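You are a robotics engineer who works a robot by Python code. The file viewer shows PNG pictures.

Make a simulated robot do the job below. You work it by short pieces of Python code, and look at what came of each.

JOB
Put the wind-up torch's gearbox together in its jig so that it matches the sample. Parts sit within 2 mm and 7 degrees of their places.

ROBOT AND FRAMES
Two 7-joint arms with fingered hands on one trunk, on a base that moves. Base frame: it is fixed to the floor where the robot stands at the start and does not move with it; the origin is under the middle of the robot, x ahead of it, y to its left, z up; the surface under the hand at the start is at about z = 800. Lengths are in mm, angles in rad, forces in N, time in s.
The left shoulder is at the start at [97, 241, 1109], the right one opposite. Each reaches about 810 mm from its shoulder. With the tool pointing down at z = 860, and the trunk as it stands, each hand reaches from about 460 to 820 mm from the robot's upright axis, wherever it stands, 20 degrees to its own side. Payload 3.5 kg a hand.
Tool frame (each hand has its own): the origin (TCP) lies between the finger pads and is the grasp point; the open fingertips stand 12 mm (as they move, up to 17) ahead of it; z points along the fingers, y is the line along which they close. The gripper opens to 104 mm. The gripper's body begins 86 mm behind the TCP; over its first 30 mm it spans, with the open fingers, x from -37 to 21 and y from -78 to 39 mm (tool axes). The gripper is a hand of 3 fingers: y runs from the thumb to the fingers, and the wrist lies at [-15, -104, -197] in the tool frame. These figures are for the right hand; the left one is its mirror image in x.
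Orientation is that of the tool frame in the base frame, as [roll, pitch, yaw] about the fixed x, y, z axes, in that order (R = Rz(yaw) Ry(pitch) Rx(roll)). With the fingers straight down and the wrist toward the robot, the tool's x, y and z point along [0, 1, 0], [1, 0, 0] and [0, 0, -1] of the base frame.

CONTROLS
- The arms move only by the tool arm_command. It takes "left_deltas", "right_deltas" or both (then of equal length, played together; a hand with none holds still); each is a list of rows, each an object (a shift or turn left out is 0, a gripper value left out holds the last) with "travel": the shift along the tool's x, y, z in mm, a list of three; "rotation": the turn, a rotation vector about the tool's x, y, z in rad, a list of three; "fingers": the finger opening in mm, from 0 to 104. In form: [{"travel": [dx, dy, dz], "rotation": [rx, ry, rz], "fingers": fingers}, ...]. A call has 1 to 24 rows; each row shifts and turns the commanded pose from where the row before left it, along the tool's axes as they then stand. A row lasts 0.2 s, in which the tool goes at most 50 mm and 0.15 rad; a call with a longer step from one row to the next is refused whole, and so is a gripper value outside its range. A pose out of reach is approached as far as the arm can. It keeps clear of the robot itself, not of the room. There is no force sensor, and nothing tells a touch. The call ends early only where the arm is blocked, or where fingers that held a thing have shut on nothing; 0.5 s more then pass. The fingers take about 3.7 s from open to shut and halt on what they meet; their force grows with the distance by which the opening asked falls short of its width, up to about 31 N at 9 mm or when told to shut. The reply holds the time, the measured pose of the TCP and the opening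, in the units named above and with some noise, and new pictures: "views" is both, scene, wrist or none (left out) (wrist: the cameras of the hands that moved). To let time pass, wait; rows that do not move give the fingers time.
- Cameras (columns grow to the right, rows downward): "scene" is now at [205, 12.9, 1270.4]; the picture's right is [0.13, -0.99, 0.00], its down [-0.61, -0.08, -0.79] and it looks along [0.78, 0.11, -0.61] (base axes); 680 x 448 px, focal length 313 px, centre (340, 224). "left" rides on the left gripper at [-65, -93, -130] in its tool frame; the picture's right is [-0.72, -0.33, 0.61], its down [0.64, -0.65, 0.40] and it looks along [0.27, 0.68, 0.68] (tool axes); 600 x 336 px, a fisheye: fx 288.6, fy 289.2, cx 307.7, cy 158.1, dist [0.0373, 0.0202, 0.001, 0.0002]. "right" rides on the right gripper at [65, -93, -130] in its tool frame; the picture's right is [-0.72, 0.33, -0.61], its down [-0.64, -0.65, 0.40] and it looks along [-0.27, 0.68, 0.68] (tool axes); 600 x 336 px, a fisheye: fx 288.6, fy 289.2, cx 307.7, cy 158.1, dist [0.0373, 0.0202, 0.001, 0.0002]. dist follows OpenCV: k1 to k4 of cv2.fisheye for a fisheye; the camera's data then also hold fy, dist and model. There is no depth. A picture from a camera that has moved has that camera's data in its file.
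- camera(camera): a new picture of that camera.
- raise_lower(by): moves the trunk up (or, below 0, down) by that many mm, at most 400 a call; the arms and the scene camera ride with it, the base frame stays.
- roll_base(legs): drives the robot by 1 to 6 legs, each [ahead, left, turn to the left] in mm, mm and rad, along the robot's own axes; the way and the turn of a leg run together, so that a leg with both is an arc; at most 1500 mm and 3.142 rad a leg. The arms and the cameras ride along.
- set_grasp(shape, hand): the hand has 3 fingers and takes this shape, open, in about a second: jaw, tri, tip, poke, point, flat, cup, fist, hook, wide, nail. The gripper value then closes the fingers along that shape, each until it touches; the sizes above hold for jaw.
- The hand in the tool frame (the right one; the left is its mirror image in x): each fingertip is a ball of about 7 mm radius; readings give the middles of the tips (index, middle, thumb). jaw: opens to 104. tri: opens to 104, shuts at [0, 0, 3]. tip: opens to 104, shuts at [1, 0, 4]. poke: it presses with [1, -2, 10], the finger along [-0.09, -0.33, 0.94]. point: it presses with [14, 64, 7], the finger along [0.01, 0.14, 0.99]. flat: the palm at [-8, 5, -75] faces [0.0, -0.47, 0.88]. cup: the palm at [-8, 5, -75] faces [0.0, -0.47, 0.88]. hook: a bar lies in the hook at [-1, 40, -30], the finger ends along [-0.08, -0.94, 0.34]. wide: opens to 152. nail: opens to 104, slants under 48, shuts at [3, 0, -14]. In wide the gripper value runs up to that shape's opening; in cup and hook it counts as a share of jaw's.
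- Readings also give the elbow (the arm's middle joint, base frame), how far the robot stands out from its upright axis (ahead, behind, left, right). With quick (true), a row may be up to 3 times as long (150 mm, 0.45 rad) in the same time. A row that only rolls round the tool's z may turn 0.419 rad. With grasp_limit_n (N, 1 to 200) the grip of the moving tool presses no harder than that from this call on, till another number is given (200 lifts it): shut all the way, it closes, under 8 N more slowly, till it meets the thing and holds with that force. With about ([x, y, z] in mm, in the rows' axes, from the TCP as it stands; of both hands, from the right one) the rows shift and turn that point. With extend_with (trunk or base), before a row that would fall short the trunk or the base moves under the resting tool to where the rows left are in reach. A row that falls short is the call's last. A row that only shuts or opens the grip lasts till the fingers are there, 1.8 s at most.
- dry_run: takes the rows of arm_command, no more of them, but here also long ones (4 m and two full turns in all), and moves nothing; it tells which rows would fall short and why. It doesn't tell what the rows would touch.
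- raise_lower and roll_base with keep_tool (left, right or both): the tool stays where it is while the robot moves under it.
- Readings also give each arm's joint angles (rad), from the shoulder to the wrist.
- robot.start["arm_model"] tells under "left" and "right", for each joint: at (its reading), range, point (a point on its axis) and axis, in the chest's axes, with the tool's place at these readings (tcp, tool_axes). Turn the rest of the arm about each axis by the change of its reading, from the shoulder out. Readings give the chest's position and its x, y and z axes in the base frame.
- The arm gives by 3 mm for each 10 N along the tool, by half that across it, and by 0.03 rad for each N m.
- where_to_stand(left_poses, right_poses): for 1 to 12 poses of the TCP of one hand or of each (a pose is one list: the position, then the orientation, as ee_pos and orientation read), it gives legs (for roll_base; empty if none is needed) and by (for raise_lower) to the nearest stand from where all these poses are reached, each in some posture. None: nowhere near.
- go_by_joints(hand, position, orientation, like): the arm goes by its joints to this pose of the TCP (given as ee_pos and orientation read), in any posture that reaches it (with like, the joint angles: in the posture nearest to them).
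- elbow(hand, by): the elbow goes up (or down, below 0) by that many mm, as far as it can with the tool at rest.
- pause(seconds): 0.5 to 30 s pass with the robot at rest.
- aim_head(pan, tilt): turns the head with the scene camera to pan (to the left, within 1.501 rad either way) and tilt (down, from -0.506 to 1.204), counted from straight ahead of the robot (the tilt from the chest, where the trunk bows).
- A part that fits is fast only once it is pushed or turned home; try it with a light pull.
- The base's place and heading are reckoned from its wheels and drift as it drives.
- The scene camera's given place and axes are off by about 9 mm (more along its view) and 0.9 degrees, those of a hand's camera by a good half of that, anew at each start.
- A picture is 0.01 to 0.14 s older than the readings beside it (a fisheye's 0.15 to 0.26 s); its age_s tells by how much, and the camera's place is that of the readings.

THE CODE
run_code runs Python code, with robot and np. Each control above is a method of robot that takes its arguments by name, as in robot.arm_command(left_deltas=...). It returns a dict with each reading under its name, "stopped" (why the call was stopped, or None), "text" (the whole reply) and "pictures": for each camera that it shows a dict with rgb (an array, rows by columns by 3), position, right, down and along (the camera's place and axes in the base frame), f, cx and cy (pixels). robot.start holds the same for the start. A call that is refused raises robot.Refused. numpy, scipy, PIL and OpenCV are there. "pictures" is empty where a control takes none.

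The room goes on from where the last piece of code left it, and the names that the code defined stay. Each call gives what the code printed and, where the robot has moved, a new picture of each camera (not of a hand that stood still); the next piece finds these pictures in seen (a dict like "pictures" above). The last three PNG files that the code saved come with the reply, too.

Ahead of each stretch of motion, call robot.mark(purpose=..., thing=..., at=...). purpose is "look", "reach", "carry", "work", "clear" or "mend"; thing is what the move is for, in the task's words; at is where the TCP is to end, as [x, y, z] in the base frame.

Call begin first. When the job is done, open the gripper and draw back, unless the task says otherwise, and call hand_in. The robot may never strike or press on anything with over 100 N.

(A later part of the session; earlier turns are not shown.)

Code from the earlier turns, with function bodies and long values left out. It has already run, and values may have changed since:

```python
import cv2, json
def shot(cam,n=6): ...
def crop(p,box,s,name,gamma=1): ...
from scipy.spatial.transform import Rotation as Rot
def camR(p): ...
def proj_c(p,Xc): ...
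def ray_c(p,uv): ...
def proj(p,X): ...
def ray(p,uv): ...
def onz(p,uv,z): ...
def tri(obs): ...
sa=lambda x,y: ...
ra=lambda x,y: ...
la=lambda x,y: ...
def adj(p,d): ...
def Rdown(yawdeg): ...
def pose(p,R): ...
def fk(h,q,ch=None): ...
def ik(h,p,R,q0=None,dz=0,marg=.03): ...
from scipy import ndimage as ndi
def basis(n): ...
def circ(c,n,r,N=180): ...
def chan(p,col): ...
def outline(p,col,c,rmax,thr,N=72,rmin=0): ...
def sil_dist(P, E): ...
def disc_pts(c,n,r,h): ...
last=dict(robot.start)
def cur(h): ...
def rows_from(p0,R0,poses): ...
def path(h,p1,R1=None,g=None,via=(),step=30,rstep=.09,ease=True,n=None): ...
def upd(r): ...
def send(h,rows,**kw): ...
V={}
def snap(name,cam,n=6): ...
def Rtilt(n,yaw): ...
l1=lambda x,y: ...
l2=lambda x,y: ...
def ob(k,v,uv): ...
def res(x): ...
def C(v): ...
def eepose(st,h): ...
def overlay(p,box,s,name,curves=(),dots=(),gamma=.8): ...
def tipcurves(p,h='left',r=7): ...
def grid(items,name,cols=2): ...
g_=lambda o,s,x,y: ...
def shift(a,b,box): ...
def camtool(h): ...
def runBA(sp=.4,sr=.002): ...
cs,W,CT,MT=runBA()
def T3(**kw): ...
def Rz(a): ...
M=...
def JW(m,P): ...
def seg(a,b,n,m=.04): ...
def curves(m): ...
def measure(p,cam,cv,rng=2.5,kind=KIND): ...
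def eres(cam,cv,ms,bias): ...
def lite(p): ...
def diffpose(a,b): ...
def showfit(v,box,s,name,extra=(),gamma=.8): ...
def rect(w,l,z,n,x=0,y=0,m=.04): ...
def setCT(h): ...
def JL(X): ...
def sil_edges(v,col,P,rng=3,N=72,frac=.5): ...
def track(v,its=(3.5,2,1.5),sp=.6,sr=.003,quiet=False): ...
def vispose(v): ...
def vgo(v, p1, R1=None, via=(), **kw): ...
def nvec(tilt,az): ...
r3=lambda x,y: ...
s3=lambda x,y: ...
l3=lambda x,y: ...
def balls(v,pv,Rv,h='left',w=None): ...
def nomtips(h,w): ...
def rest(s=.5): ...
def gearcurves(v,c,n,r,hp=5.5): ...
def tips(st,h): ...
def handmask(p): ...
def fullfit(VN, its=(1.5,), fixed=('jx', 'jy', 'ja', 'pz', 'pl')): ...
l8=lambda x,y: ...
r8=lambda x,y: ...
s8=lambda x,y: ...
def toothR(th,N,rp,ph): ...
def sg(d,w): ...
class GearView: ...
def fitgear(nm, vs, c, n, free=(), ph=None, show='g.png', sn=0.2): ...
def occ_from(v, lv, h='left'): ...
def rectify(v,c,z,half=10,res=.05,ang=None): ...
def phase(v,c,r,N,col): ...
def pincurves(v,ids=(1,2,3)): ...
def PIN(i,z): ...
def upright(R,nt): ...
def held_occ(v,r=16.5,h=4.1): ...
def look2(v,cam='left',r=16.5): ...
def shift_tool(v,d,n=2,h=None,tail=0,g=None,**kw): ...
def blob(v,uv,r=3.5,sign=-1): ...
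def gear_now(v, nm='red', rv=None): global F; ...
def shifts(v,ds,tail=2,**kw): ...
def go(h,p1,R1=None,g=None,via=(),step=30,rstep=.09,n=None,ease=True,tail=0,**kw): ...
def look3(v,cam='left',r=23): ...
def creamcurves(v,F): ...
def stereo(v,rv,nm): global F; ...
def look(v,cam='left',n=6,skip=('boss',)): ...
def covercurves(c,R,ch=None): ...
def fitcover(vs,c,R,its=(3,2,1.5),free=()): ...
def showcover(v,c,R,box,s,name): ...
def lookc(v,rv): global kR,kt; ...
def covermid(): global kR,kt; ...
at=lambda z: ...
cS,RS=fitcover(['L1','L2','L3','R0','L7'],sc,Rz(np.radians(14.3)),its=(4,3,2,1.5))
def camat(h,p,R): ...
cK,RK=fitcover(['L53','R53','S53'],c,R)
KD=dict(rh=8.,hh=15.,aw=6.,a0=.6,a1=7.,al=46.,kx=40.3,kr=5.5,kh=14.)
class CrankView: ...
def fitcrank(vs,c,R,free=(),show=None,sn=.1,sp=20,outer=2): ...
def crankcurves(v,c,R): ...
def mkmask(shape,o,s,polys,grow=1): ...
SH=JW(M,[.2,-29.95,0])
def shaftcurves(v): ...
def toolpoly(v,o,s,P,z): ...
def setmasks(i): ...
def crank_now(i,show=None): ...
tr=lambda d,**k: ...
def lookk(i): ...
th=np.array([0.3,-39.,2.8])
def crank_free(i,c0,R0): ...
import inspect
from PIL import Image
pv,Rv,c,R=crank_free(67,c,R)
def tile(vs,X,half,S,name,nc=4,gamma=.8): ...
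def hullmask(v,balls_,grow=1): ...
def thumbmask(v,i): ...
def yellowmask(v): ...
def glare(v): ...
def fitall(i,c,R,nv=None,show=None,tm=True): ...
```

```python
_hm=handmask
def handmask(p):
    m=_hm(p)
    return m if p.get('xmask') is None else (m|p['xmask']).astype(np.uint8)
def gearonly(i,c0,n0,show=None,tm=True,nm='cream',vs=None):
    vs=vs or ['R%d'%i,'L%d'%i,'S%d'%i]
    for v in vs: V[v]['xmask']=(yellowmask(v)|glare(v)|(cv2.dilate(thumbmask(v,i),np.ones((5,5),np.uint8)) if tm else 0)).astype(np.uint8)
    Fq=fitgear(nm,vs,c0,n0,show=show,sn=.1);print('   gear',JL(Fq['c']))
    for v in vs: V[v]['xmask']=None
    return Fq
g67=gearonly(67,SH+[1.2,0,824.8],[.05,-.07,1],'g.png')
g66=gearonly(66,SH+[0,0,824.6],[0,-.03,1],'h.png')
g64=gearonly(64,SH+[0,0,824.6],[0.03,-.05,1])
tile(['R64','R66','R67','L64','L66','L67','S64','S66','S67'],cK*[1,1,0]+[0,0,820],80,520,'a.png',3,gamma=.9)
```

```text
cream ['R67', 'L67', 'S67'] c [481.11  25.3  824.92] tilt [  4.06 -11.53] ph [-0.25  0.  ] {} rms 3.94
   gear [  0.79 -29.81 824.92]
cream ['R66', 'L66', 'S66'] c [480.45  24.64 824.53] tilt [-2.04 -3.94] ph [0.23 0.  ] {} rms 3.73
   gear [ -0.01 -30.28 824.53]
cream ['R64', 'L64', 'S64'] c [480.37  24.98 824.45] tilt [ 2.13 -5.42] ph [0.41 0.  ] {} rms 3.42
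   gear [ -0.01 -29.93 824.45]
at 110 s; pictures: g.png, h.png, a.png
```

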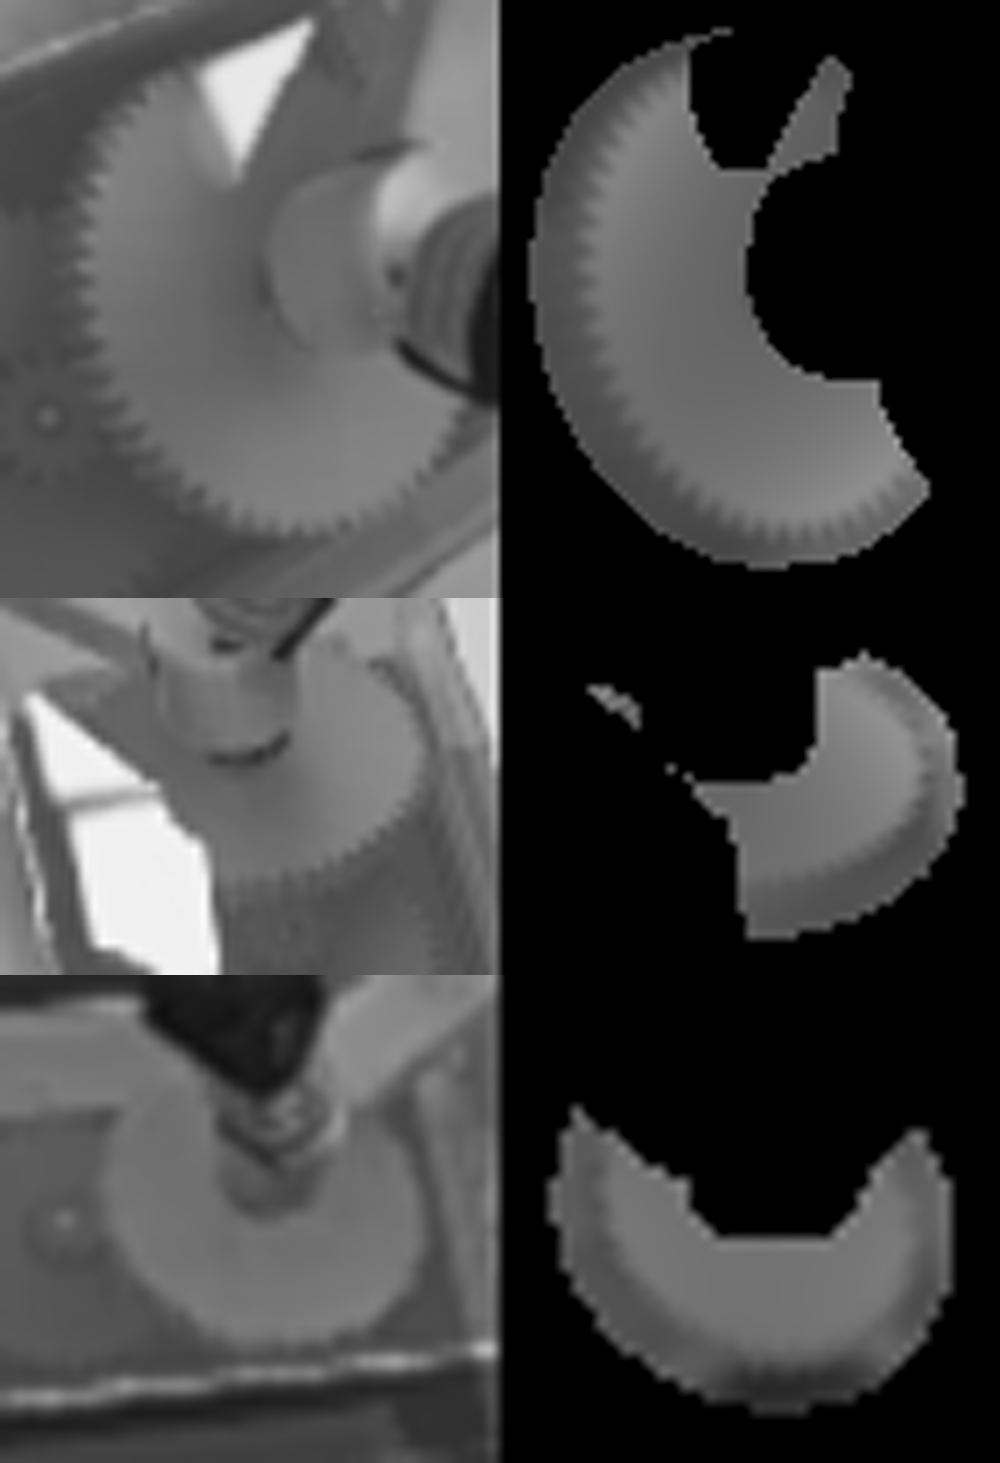

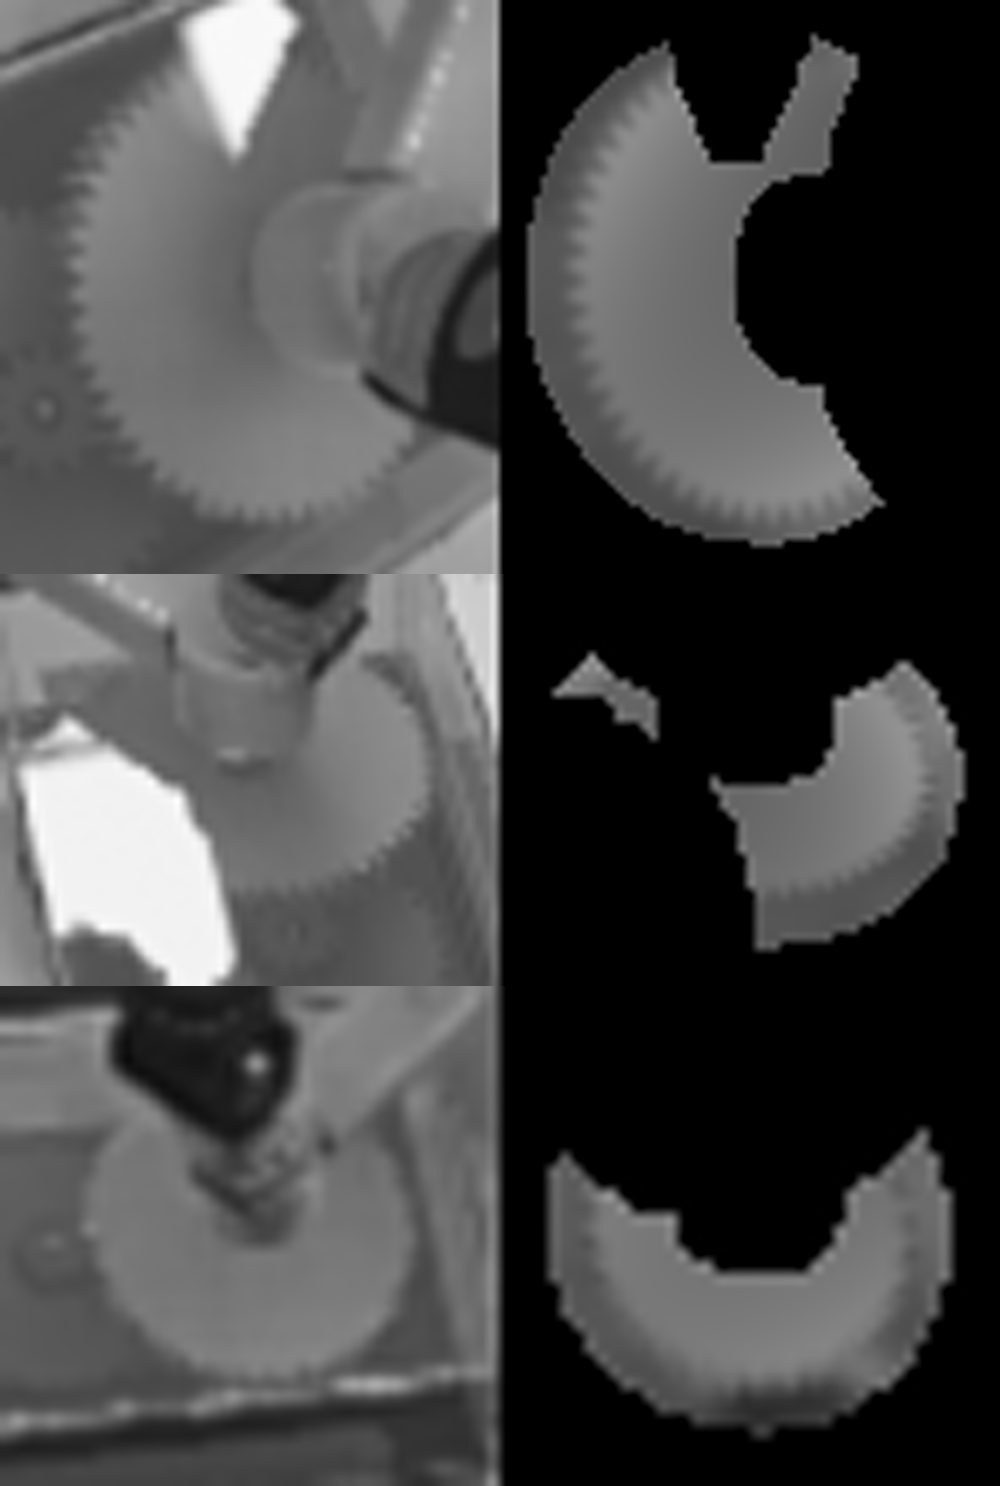

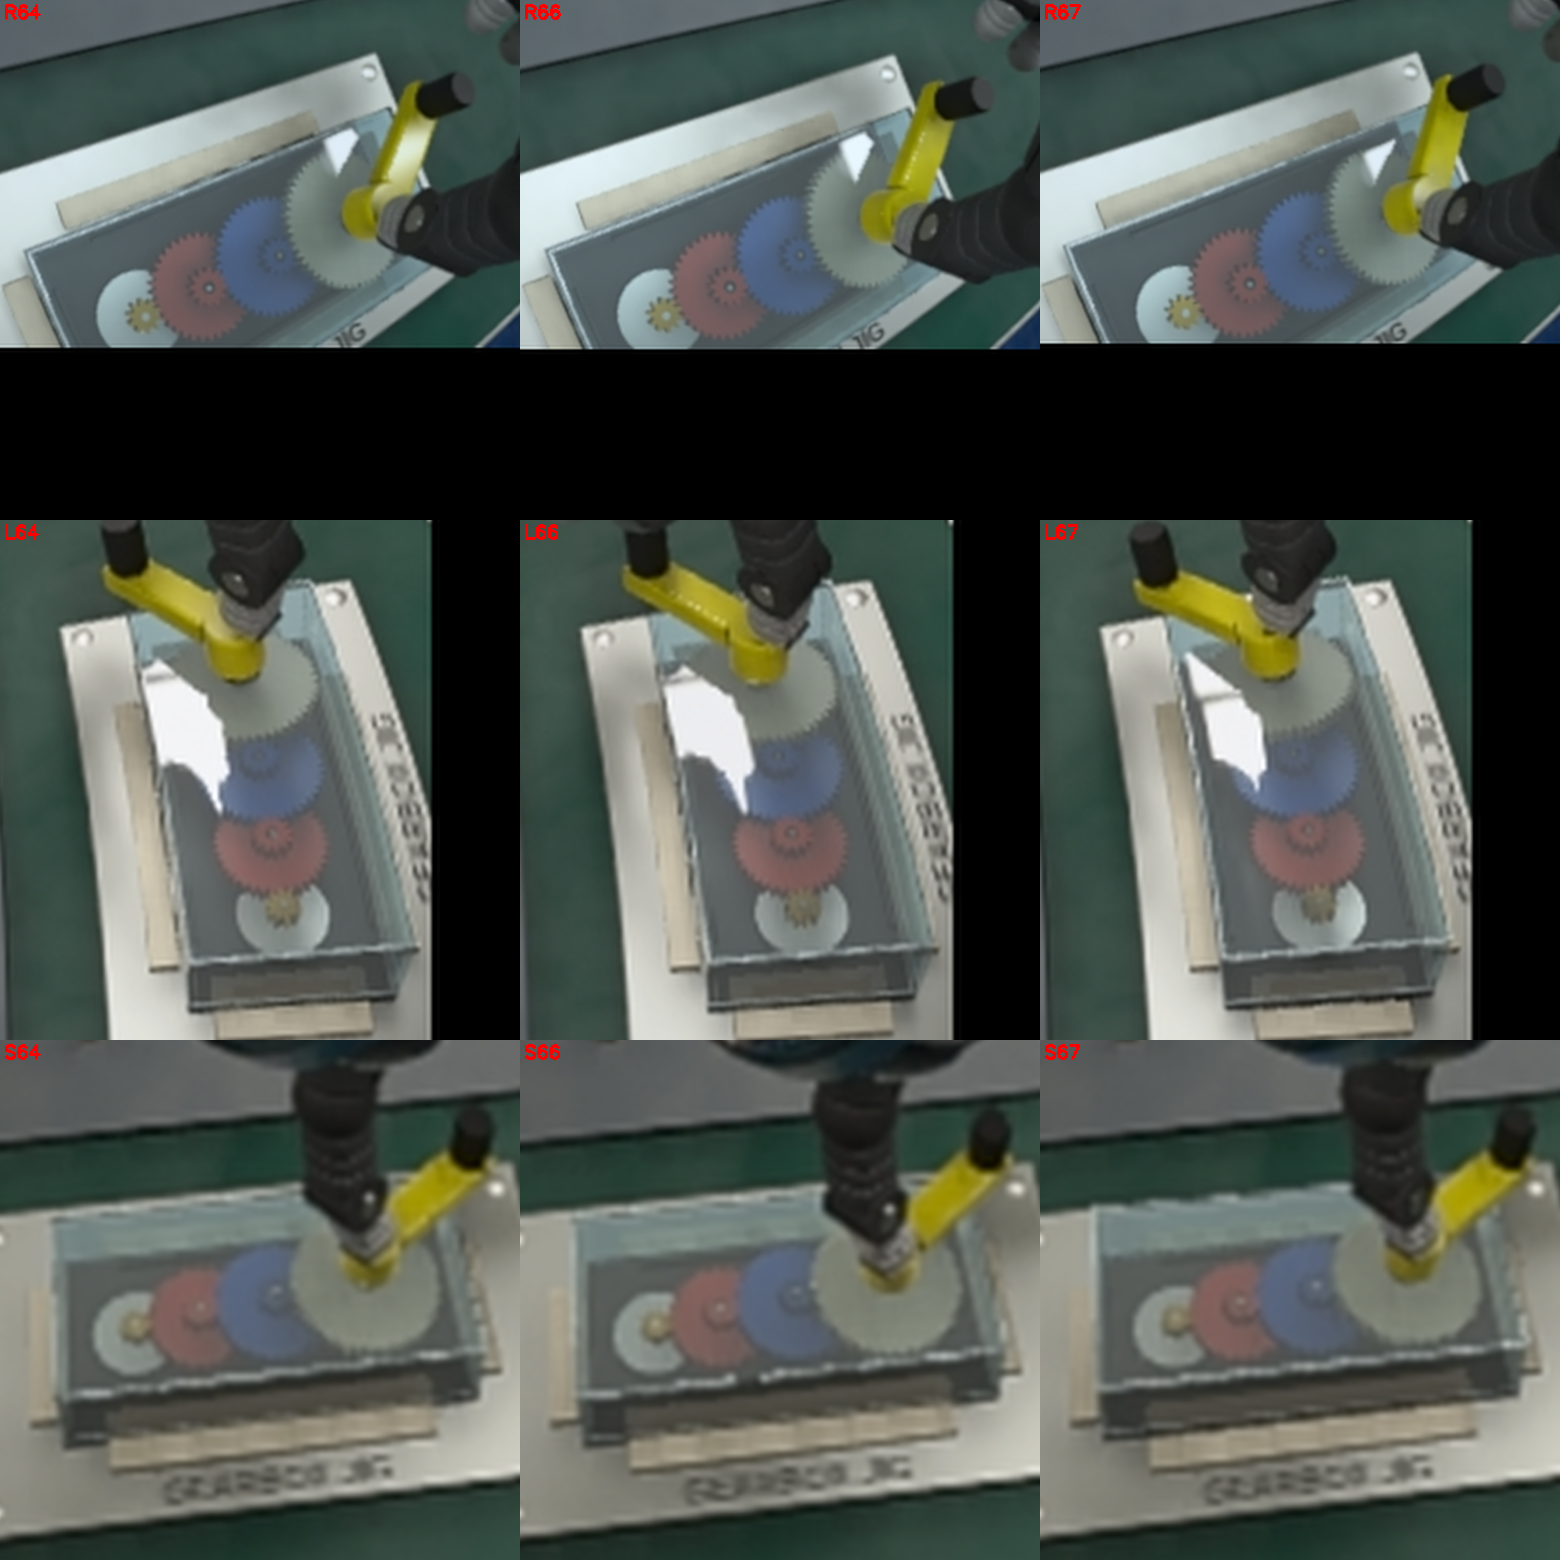

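```python
robot.mark(purpose="work",thing="crank",at=[508,-2,866])
shifts('R67',[[0,0,2],[0,0,2],[0.4,0,2]],tail=4)
def state(i,c,R,tm=True):
    pv,Rv=lookk(i);vs=['R%d'%i,'L%d'%i,'S%d'%i]
    for v in vs: V[v]['mask']=((thumbmask(v,i) if tm else 0)|_hm(V[v])).astype(np.uint8)
    if tm: V[vs[0]]['mask']=mkmask((336,600),(210,170),7,[[(325,700),(370,630),(440,610),(500,590),(570,610),(760,540),(820,480),(910,250),(910,1050),(325,1050)]])
    ck,Rk=fitcover(vs,cK,RK)
    c,R=fitcrank(vs,c,R,outer=3);print('   top',JL(c),'bottom',JL(c-R[:,2]*KD['hh']),'tilt',np.degrees(R[:2,2]),'thumb',JL(pv+Rv@np.array(last['right_fingertips'][2])),last['right_fingertips'][2])
    g=gearonly(i,SH+[0,0,824.6],R[:,2],tm=tm)
    tile(vs,SH+[5,0,832],50,600,'a.png',3,gamma=.85)
    return pv,Rv,c,R,g
pv,Rv,c,R,g=state(68,c,R)
```

```text
t 111.5 right [511.6, -3.6, 868.7] [3.111, 0.116, 0.813] w 63.4 stop None
R68 n 123 mad 0.064 [-1.12 -0.02  2.11 -0.03 -0.03  0.22]
  vis [510.59  -2.93 866.6 ] [178.22   6.52  46.64] d [-1.01  0.67 -2.1 ]
L68 n 219 mad 0.123 [ 0.4   1.07  2.17  0.29  0.27 -0.22]
  vis [572.59 255.6  949.84] [-179.94    0.52   54.94] d [ 2.19  1.4  -3.66]
S68 n 167 mad 0.102 [-0.11  0.02 -0.42  0.02  0.03  0.  ]
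cover ['R68', 'L68', 'S68'] c [  0.35  -0.1  831.32] rot [-0.49 -0.12 -0.21] hole [  0.24 -30.08 831.57] n 296 mad 0.23 []
crank ['R68', 'L68', 'S68'] [482.44  24.33 846.14] [  1.86   5.44 -31.43] rms 14.7 {}
   top [  1.83 -31.08 846.14] bottom [  1.3  -29.96 833.82] tilt [ 3.67 -4.41] thumb [  0.76 -31.86 862.85] [-0.4, -39.2, 2.6]
cream ['R68', 'L68', 'S68'] c [481.01  25.01 824.82] tilt [ 3.36 -2.8 ] ph [0.3 0. ] {} rms 3.57
   gear [  0.61 -30.06 824.82]
at 112 s; pictures: scene, right, a.png
```

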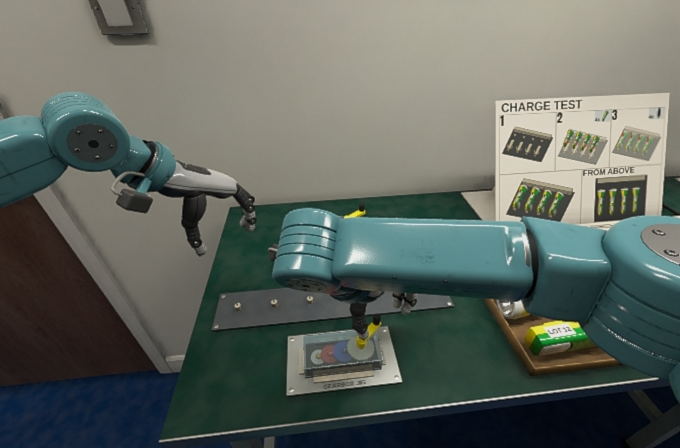

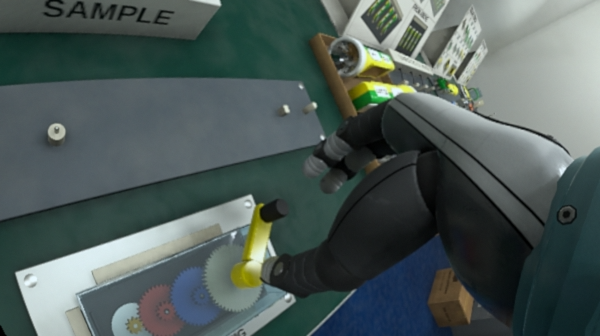

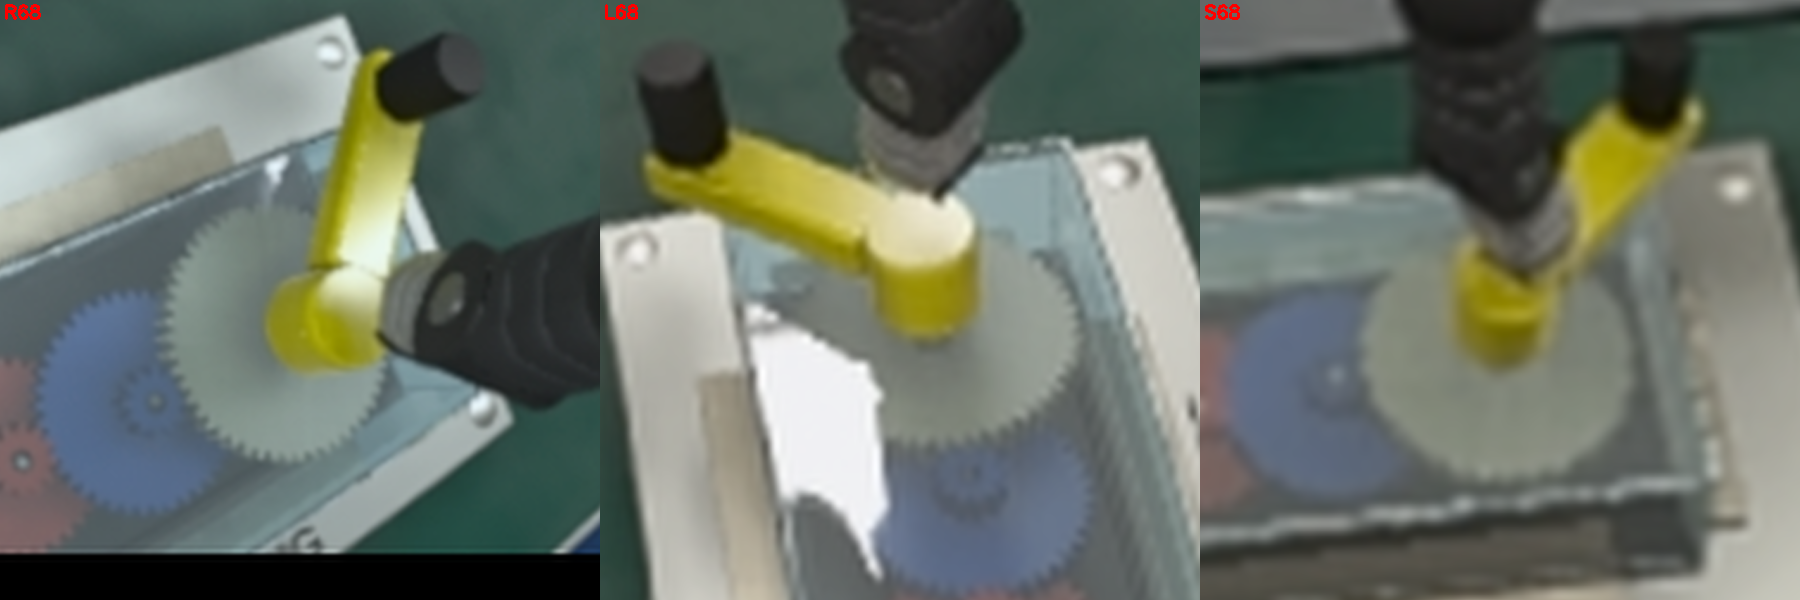

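```python
def creammask(v,g):
    P=np.r_[circ(g['c'],g['n'],22.5),circ(g['c']-g['n']*3.7,g['n'],22.5)]
    return mkmask(V[v]['rgb'].shape[:2],(0,0),1,[cv2.convexHull((proj(cs[v],P)+.5).astype(np.float32))[:,0]],1)
def phase(v,c,r,N,a0,a1,n=(0,0,1)):
    t=np.radians(np.linspace(a0,a1,600));P=np.c_[np.cos(t),np.sin(t),0*t]*r;P[:,2]=-(P[:,:2]@np.array(n[:2]));u=proj(cs[v],c+P)
    a=V[v]['rgb'].astype(float);I=np.stack([ndi.map_coordinates(a[...,k],[u[:,1],u[:,0]],order=3) for k in range(3)],1).mean(1);I=I-ndi.gaussian_filter1d(I,600*360/N/(a1-a0)/2)
    z=(I*np.hanning(600)*np.exp(1j*N*t)).mean();return round(np.angle(z)/2/np.pi,2),round(abs(z),2)
for i in (58,59,60,61,62,63,64,65,66,67,68):
    v='R%d'%i;d=np.array([1,0,.7]) if i==67 else 0
    print(v,'blue',phase(v,PIN(2,820.1)+d,16.9,42,10,90),'red',phase(v,PIN(1,815.5)+d,14.5,36,0,80),'redpin',phase(v,PIN(1,820)+d,4.9,12,0,220))
tile(['R58','R63','R64','R66','R67','R68'],PIN(1,816)+[0,-3,0],36,600,'a.png',3,gamma=.9)
overlay(V['R68'],(210,170,340,320),7,'b.png',crankcurves('R68',c,R),gamma=.7)
u=proj(cs['L68'],c[None])[0].astype(int);overlay(V['L68'],(u[0]-60,u[1]-45,u[0]+30,u[1]+45),11,'c.png',crankcurves('L68',c,R),gamma=.7)
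```

```text
R58 blue (np.float64(-0.34), np.float64(0.94)) red (np.float64(-0.31), np.float64(1.5)) redpin (np.float64(-0.33), np.float64(1.32))
R59 blue (np.float64(-0.33), np.float64(1.93)) red (np.float64(-0.29), np.float64(2.56)) redpin (np.float64(-0.34), np.float64(1.65))
R60 blue (np.float64(-0.34), np.float64(1.97)) red (np.float64(-0.28), np.float64(2.61)) redpin (np.float64(-0.36), np.float64(1.67))
R61 blue (np.float64(-0.37), np.float64(2.14)) red (np.float64(-0.33), np.float64(2.69)) redpin (np.float64(-0.35), np.float64(1.64))
R62 blue (np.float64(-0.43), np.float64(1.82)) red (np.float64(-0.46), np.float64(2.09)) redpin (np.float64(-0.29), np.float64(1.3))
R63 blue (np.float64(-0.41), np.float64(1.88)) red (np.float64(-0.44), np.float64(2.18)) redpin (np.float64(-0.3), np.float64(1.24))
R64 blue (np.float64(-0.37), np.float64(2.27)) red (np.float64(-0.4), np.float64(2.71)) redpin (np.float64(-0.29), np.float64(1.44))
R65 blue (np.float64(-0.47), np.float64(2.19)) red (np.float64(-0.48), np.float64(2.59)) redpin (np.float64(-0.33), np.float64(1.32))
R66 blue (np.float64(-0.48), np.float64(2.12)) red (np.float64(-0.48), np.float64(2.5)) redpin (np.float64(-0.32), np.float64(1.27))
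R67 blue (np.float64(0.5), np.float64(2.27)) red (np.float64(-0.5), np.float64(2.57)) redpin (np.float64(-0.28), np.float64(1.08))
R68 blue (np.float64(0.49), np.float64(1.99)) red (np.float64(0.47), np.float64(2.08)) redpin (np.float64(-0.5), np.float64(1.2))
at 112 s; pictures: a.png, b.png, c.png
```

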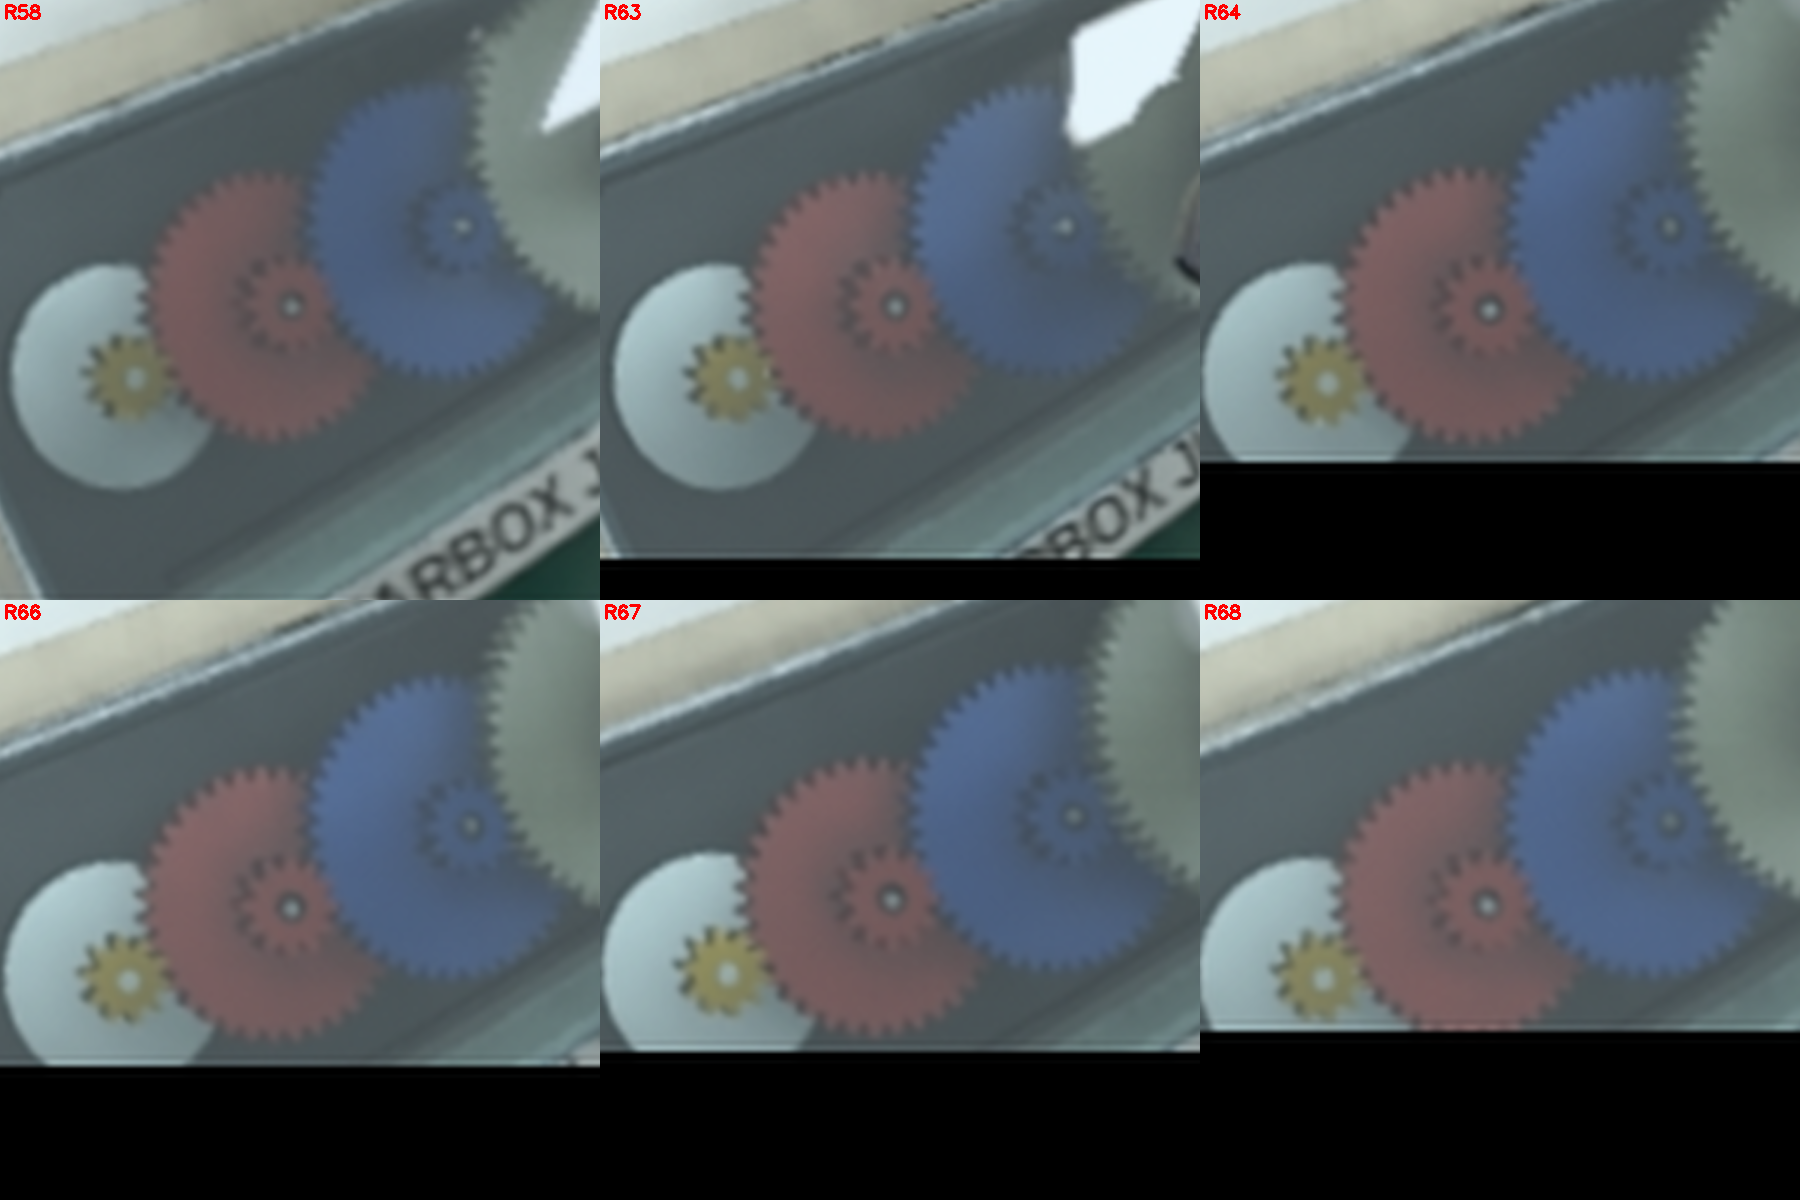

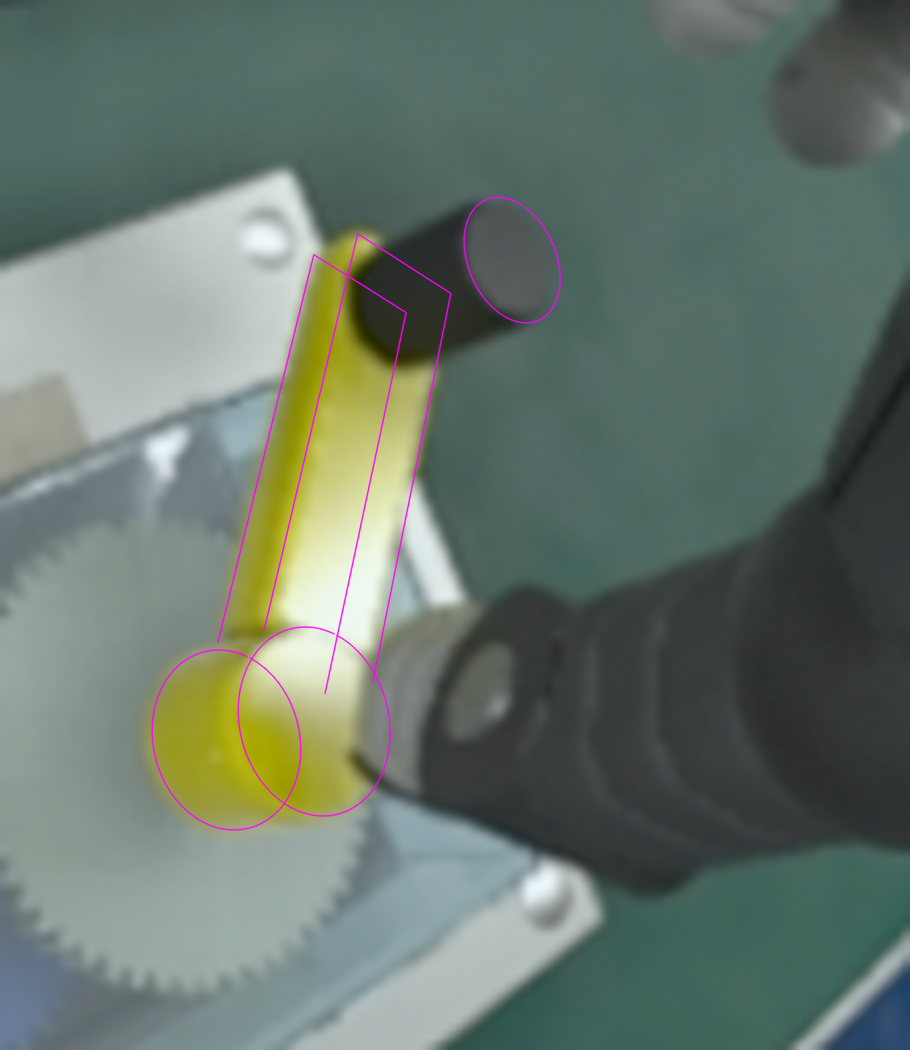

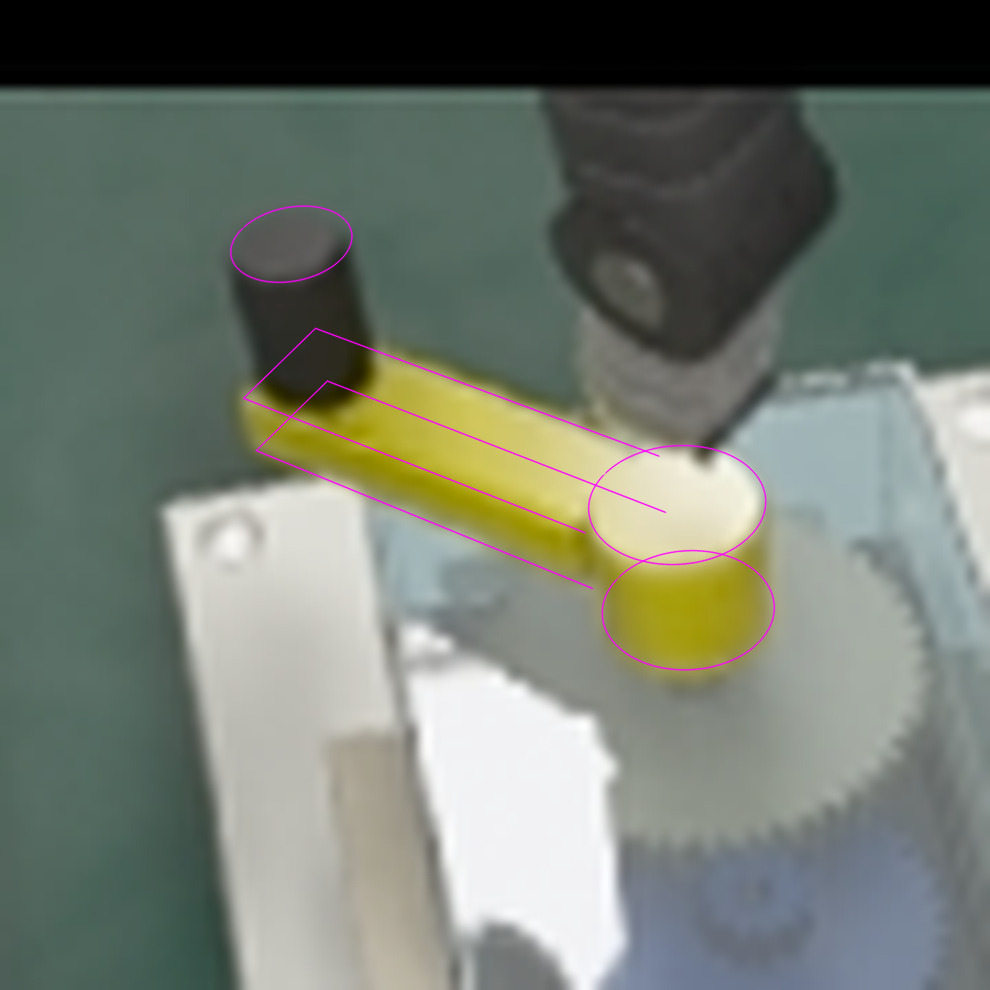

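```python
ims=[]
for i in (66,67,68):
    pv_,Rv_=vispose('R%d'%i);T=pv_+Rv_@th;row=[]
    for v in ('R%d'%i,'L%d'%i,'S%d'%i):
        cam=cs[v];u=proj(cam,T[None])[0].astype(int);hp=int(20*cam['f']/np.linalg.norm(T-cam['position']))
        overlay(V[v],(u[0]-hp,u[1]-hp,u[0]+hp,u[1]+hp),250/hp,'t.png',[(proj(cam,circ(T,T-cam['position'],7.)),(0,255,255))],dots=[proj(cam,np.array([T,T-[0,0,7]]))],gamma=.7)
        row.append(cv2.resize(np.array(Image.open('t.png')),(500,500)))
    ims.append(np.concatenate(row,1))
Image.fromarray(np.concatenate(ims)).save('a.png')
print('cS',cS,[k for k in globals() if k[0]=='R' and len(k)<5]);print(M)
ok=[]
for v in V:
    if v in cs:
        u=proj(cs[v],np.array([cS]))[0];H,W=V[v]['rgb'].shape[:2];d=cS-cs[v]['position']
        if 10<u[0]<W-10 and 10<u[1]<H-10 and d@cs[v]['along']>0: ok.append((round(np.linalg.norm(d)),v))
ok.sort();print(ok)
tile([v for d,v in ok[:20]],cS,60,300,'b.png',5)
```

```text
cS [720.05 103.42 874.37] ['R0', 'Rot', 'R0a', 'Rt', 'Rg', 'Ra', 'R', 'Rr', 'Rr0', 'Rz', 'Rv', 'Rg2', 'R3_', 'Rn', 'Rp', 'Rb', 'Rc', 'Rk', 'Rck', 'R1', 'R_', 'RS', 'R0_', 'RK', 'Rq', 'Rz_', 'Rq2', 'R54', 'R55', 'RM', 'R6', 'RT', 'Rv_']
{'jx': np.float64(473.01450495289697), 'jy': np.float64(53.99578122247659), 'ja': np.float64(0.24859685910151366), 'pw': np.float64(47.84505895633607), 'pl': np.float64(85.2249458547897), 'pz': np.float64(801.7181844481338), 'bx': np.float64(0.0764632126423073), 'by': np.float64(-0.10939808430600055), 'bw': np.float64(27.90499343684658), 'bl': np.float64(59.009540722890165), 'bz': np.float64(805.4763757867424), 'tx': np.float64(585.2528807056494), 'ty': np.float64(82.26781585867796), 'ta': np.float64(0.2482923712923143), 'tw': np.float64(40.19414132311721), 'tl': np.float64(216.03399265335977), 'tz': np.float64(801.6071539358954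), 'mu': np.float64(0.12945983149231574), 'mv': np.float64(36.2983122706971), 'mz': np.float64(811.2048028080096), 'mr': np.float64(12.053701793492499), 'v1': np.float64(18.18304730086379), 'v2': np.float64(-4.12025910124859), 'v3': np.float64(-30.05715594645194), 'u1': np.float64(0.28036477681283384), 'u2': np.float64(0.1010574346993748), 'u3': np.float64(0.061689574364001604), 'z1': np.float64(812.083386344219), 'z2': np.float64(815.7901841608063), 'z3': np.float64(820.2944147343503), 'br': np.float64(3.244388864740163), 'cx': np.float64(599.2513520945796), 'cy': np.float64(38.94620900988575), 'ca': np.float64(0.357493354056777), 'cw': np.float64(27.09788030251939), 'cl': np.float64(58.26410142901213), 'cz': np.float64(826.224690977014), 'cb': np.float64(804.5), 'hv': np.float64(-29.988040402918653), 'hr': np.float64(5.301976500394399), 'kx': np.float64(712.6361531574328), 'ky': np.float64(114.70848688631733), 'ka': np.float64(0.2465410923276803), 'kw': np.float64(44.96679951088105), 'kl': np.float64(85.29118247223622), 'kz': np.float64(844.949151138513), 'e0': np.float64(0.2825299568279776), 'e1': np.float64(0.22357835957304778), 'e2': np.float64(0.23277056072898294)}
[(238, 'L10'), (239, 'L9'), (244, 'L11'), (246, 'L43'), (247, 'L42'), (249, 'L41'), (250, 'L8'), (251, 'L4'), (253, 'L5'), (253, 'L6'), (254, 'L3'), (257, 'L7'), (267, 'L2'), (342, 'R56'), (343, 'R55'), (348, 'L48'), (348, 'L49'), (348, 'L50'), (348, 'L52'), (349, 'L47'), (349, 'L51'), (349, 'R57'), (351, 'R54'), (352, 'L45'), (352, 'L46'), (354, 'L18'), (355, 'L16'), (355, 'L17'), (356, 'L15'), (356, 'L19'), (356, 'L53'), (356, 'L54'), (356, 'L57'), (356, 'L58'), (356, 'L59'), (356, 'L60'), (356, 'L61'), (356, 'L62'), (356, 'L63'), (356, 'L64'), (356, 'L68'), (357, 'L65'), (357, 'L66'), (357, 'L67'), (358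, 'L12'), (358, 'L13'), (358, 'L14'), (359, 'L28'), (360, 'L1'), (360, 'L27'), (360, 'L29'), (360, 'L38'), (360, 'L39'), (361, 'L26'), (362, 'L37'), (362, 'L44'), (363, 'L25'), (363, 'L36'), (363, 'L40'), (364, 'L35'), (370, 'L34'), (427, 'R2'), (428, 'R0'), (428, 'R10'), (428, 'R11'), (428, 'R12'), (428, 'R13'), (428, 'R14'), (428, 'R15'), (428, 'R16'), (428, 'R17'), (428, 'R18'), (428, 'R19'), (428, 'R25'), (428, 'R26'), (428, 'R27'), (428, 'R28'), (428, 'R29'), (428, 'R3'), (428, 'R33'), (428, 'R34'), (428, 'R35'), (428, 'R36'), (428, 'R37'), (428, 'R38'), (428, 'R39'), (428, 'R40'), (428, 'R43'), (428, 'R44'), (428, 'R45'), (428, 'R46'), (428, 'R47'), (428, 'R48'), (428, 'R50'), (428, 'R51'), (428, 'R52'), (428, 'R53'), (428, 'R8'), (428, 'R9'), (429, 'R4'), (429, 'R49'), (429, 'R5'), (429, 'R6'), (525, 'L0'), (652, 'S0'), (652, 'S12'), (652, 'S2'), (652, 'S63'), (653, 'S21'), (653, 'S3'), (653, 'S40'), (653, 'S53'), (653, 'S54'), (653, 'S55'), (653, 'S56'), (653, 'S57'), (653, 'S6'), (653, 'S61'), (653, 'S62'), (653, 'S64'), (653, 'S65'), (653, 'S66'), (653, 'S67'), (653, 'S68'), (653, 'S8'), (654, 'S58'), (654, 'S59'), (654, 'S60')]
at 112 s; pictures: t.png, a.png, b.png
```

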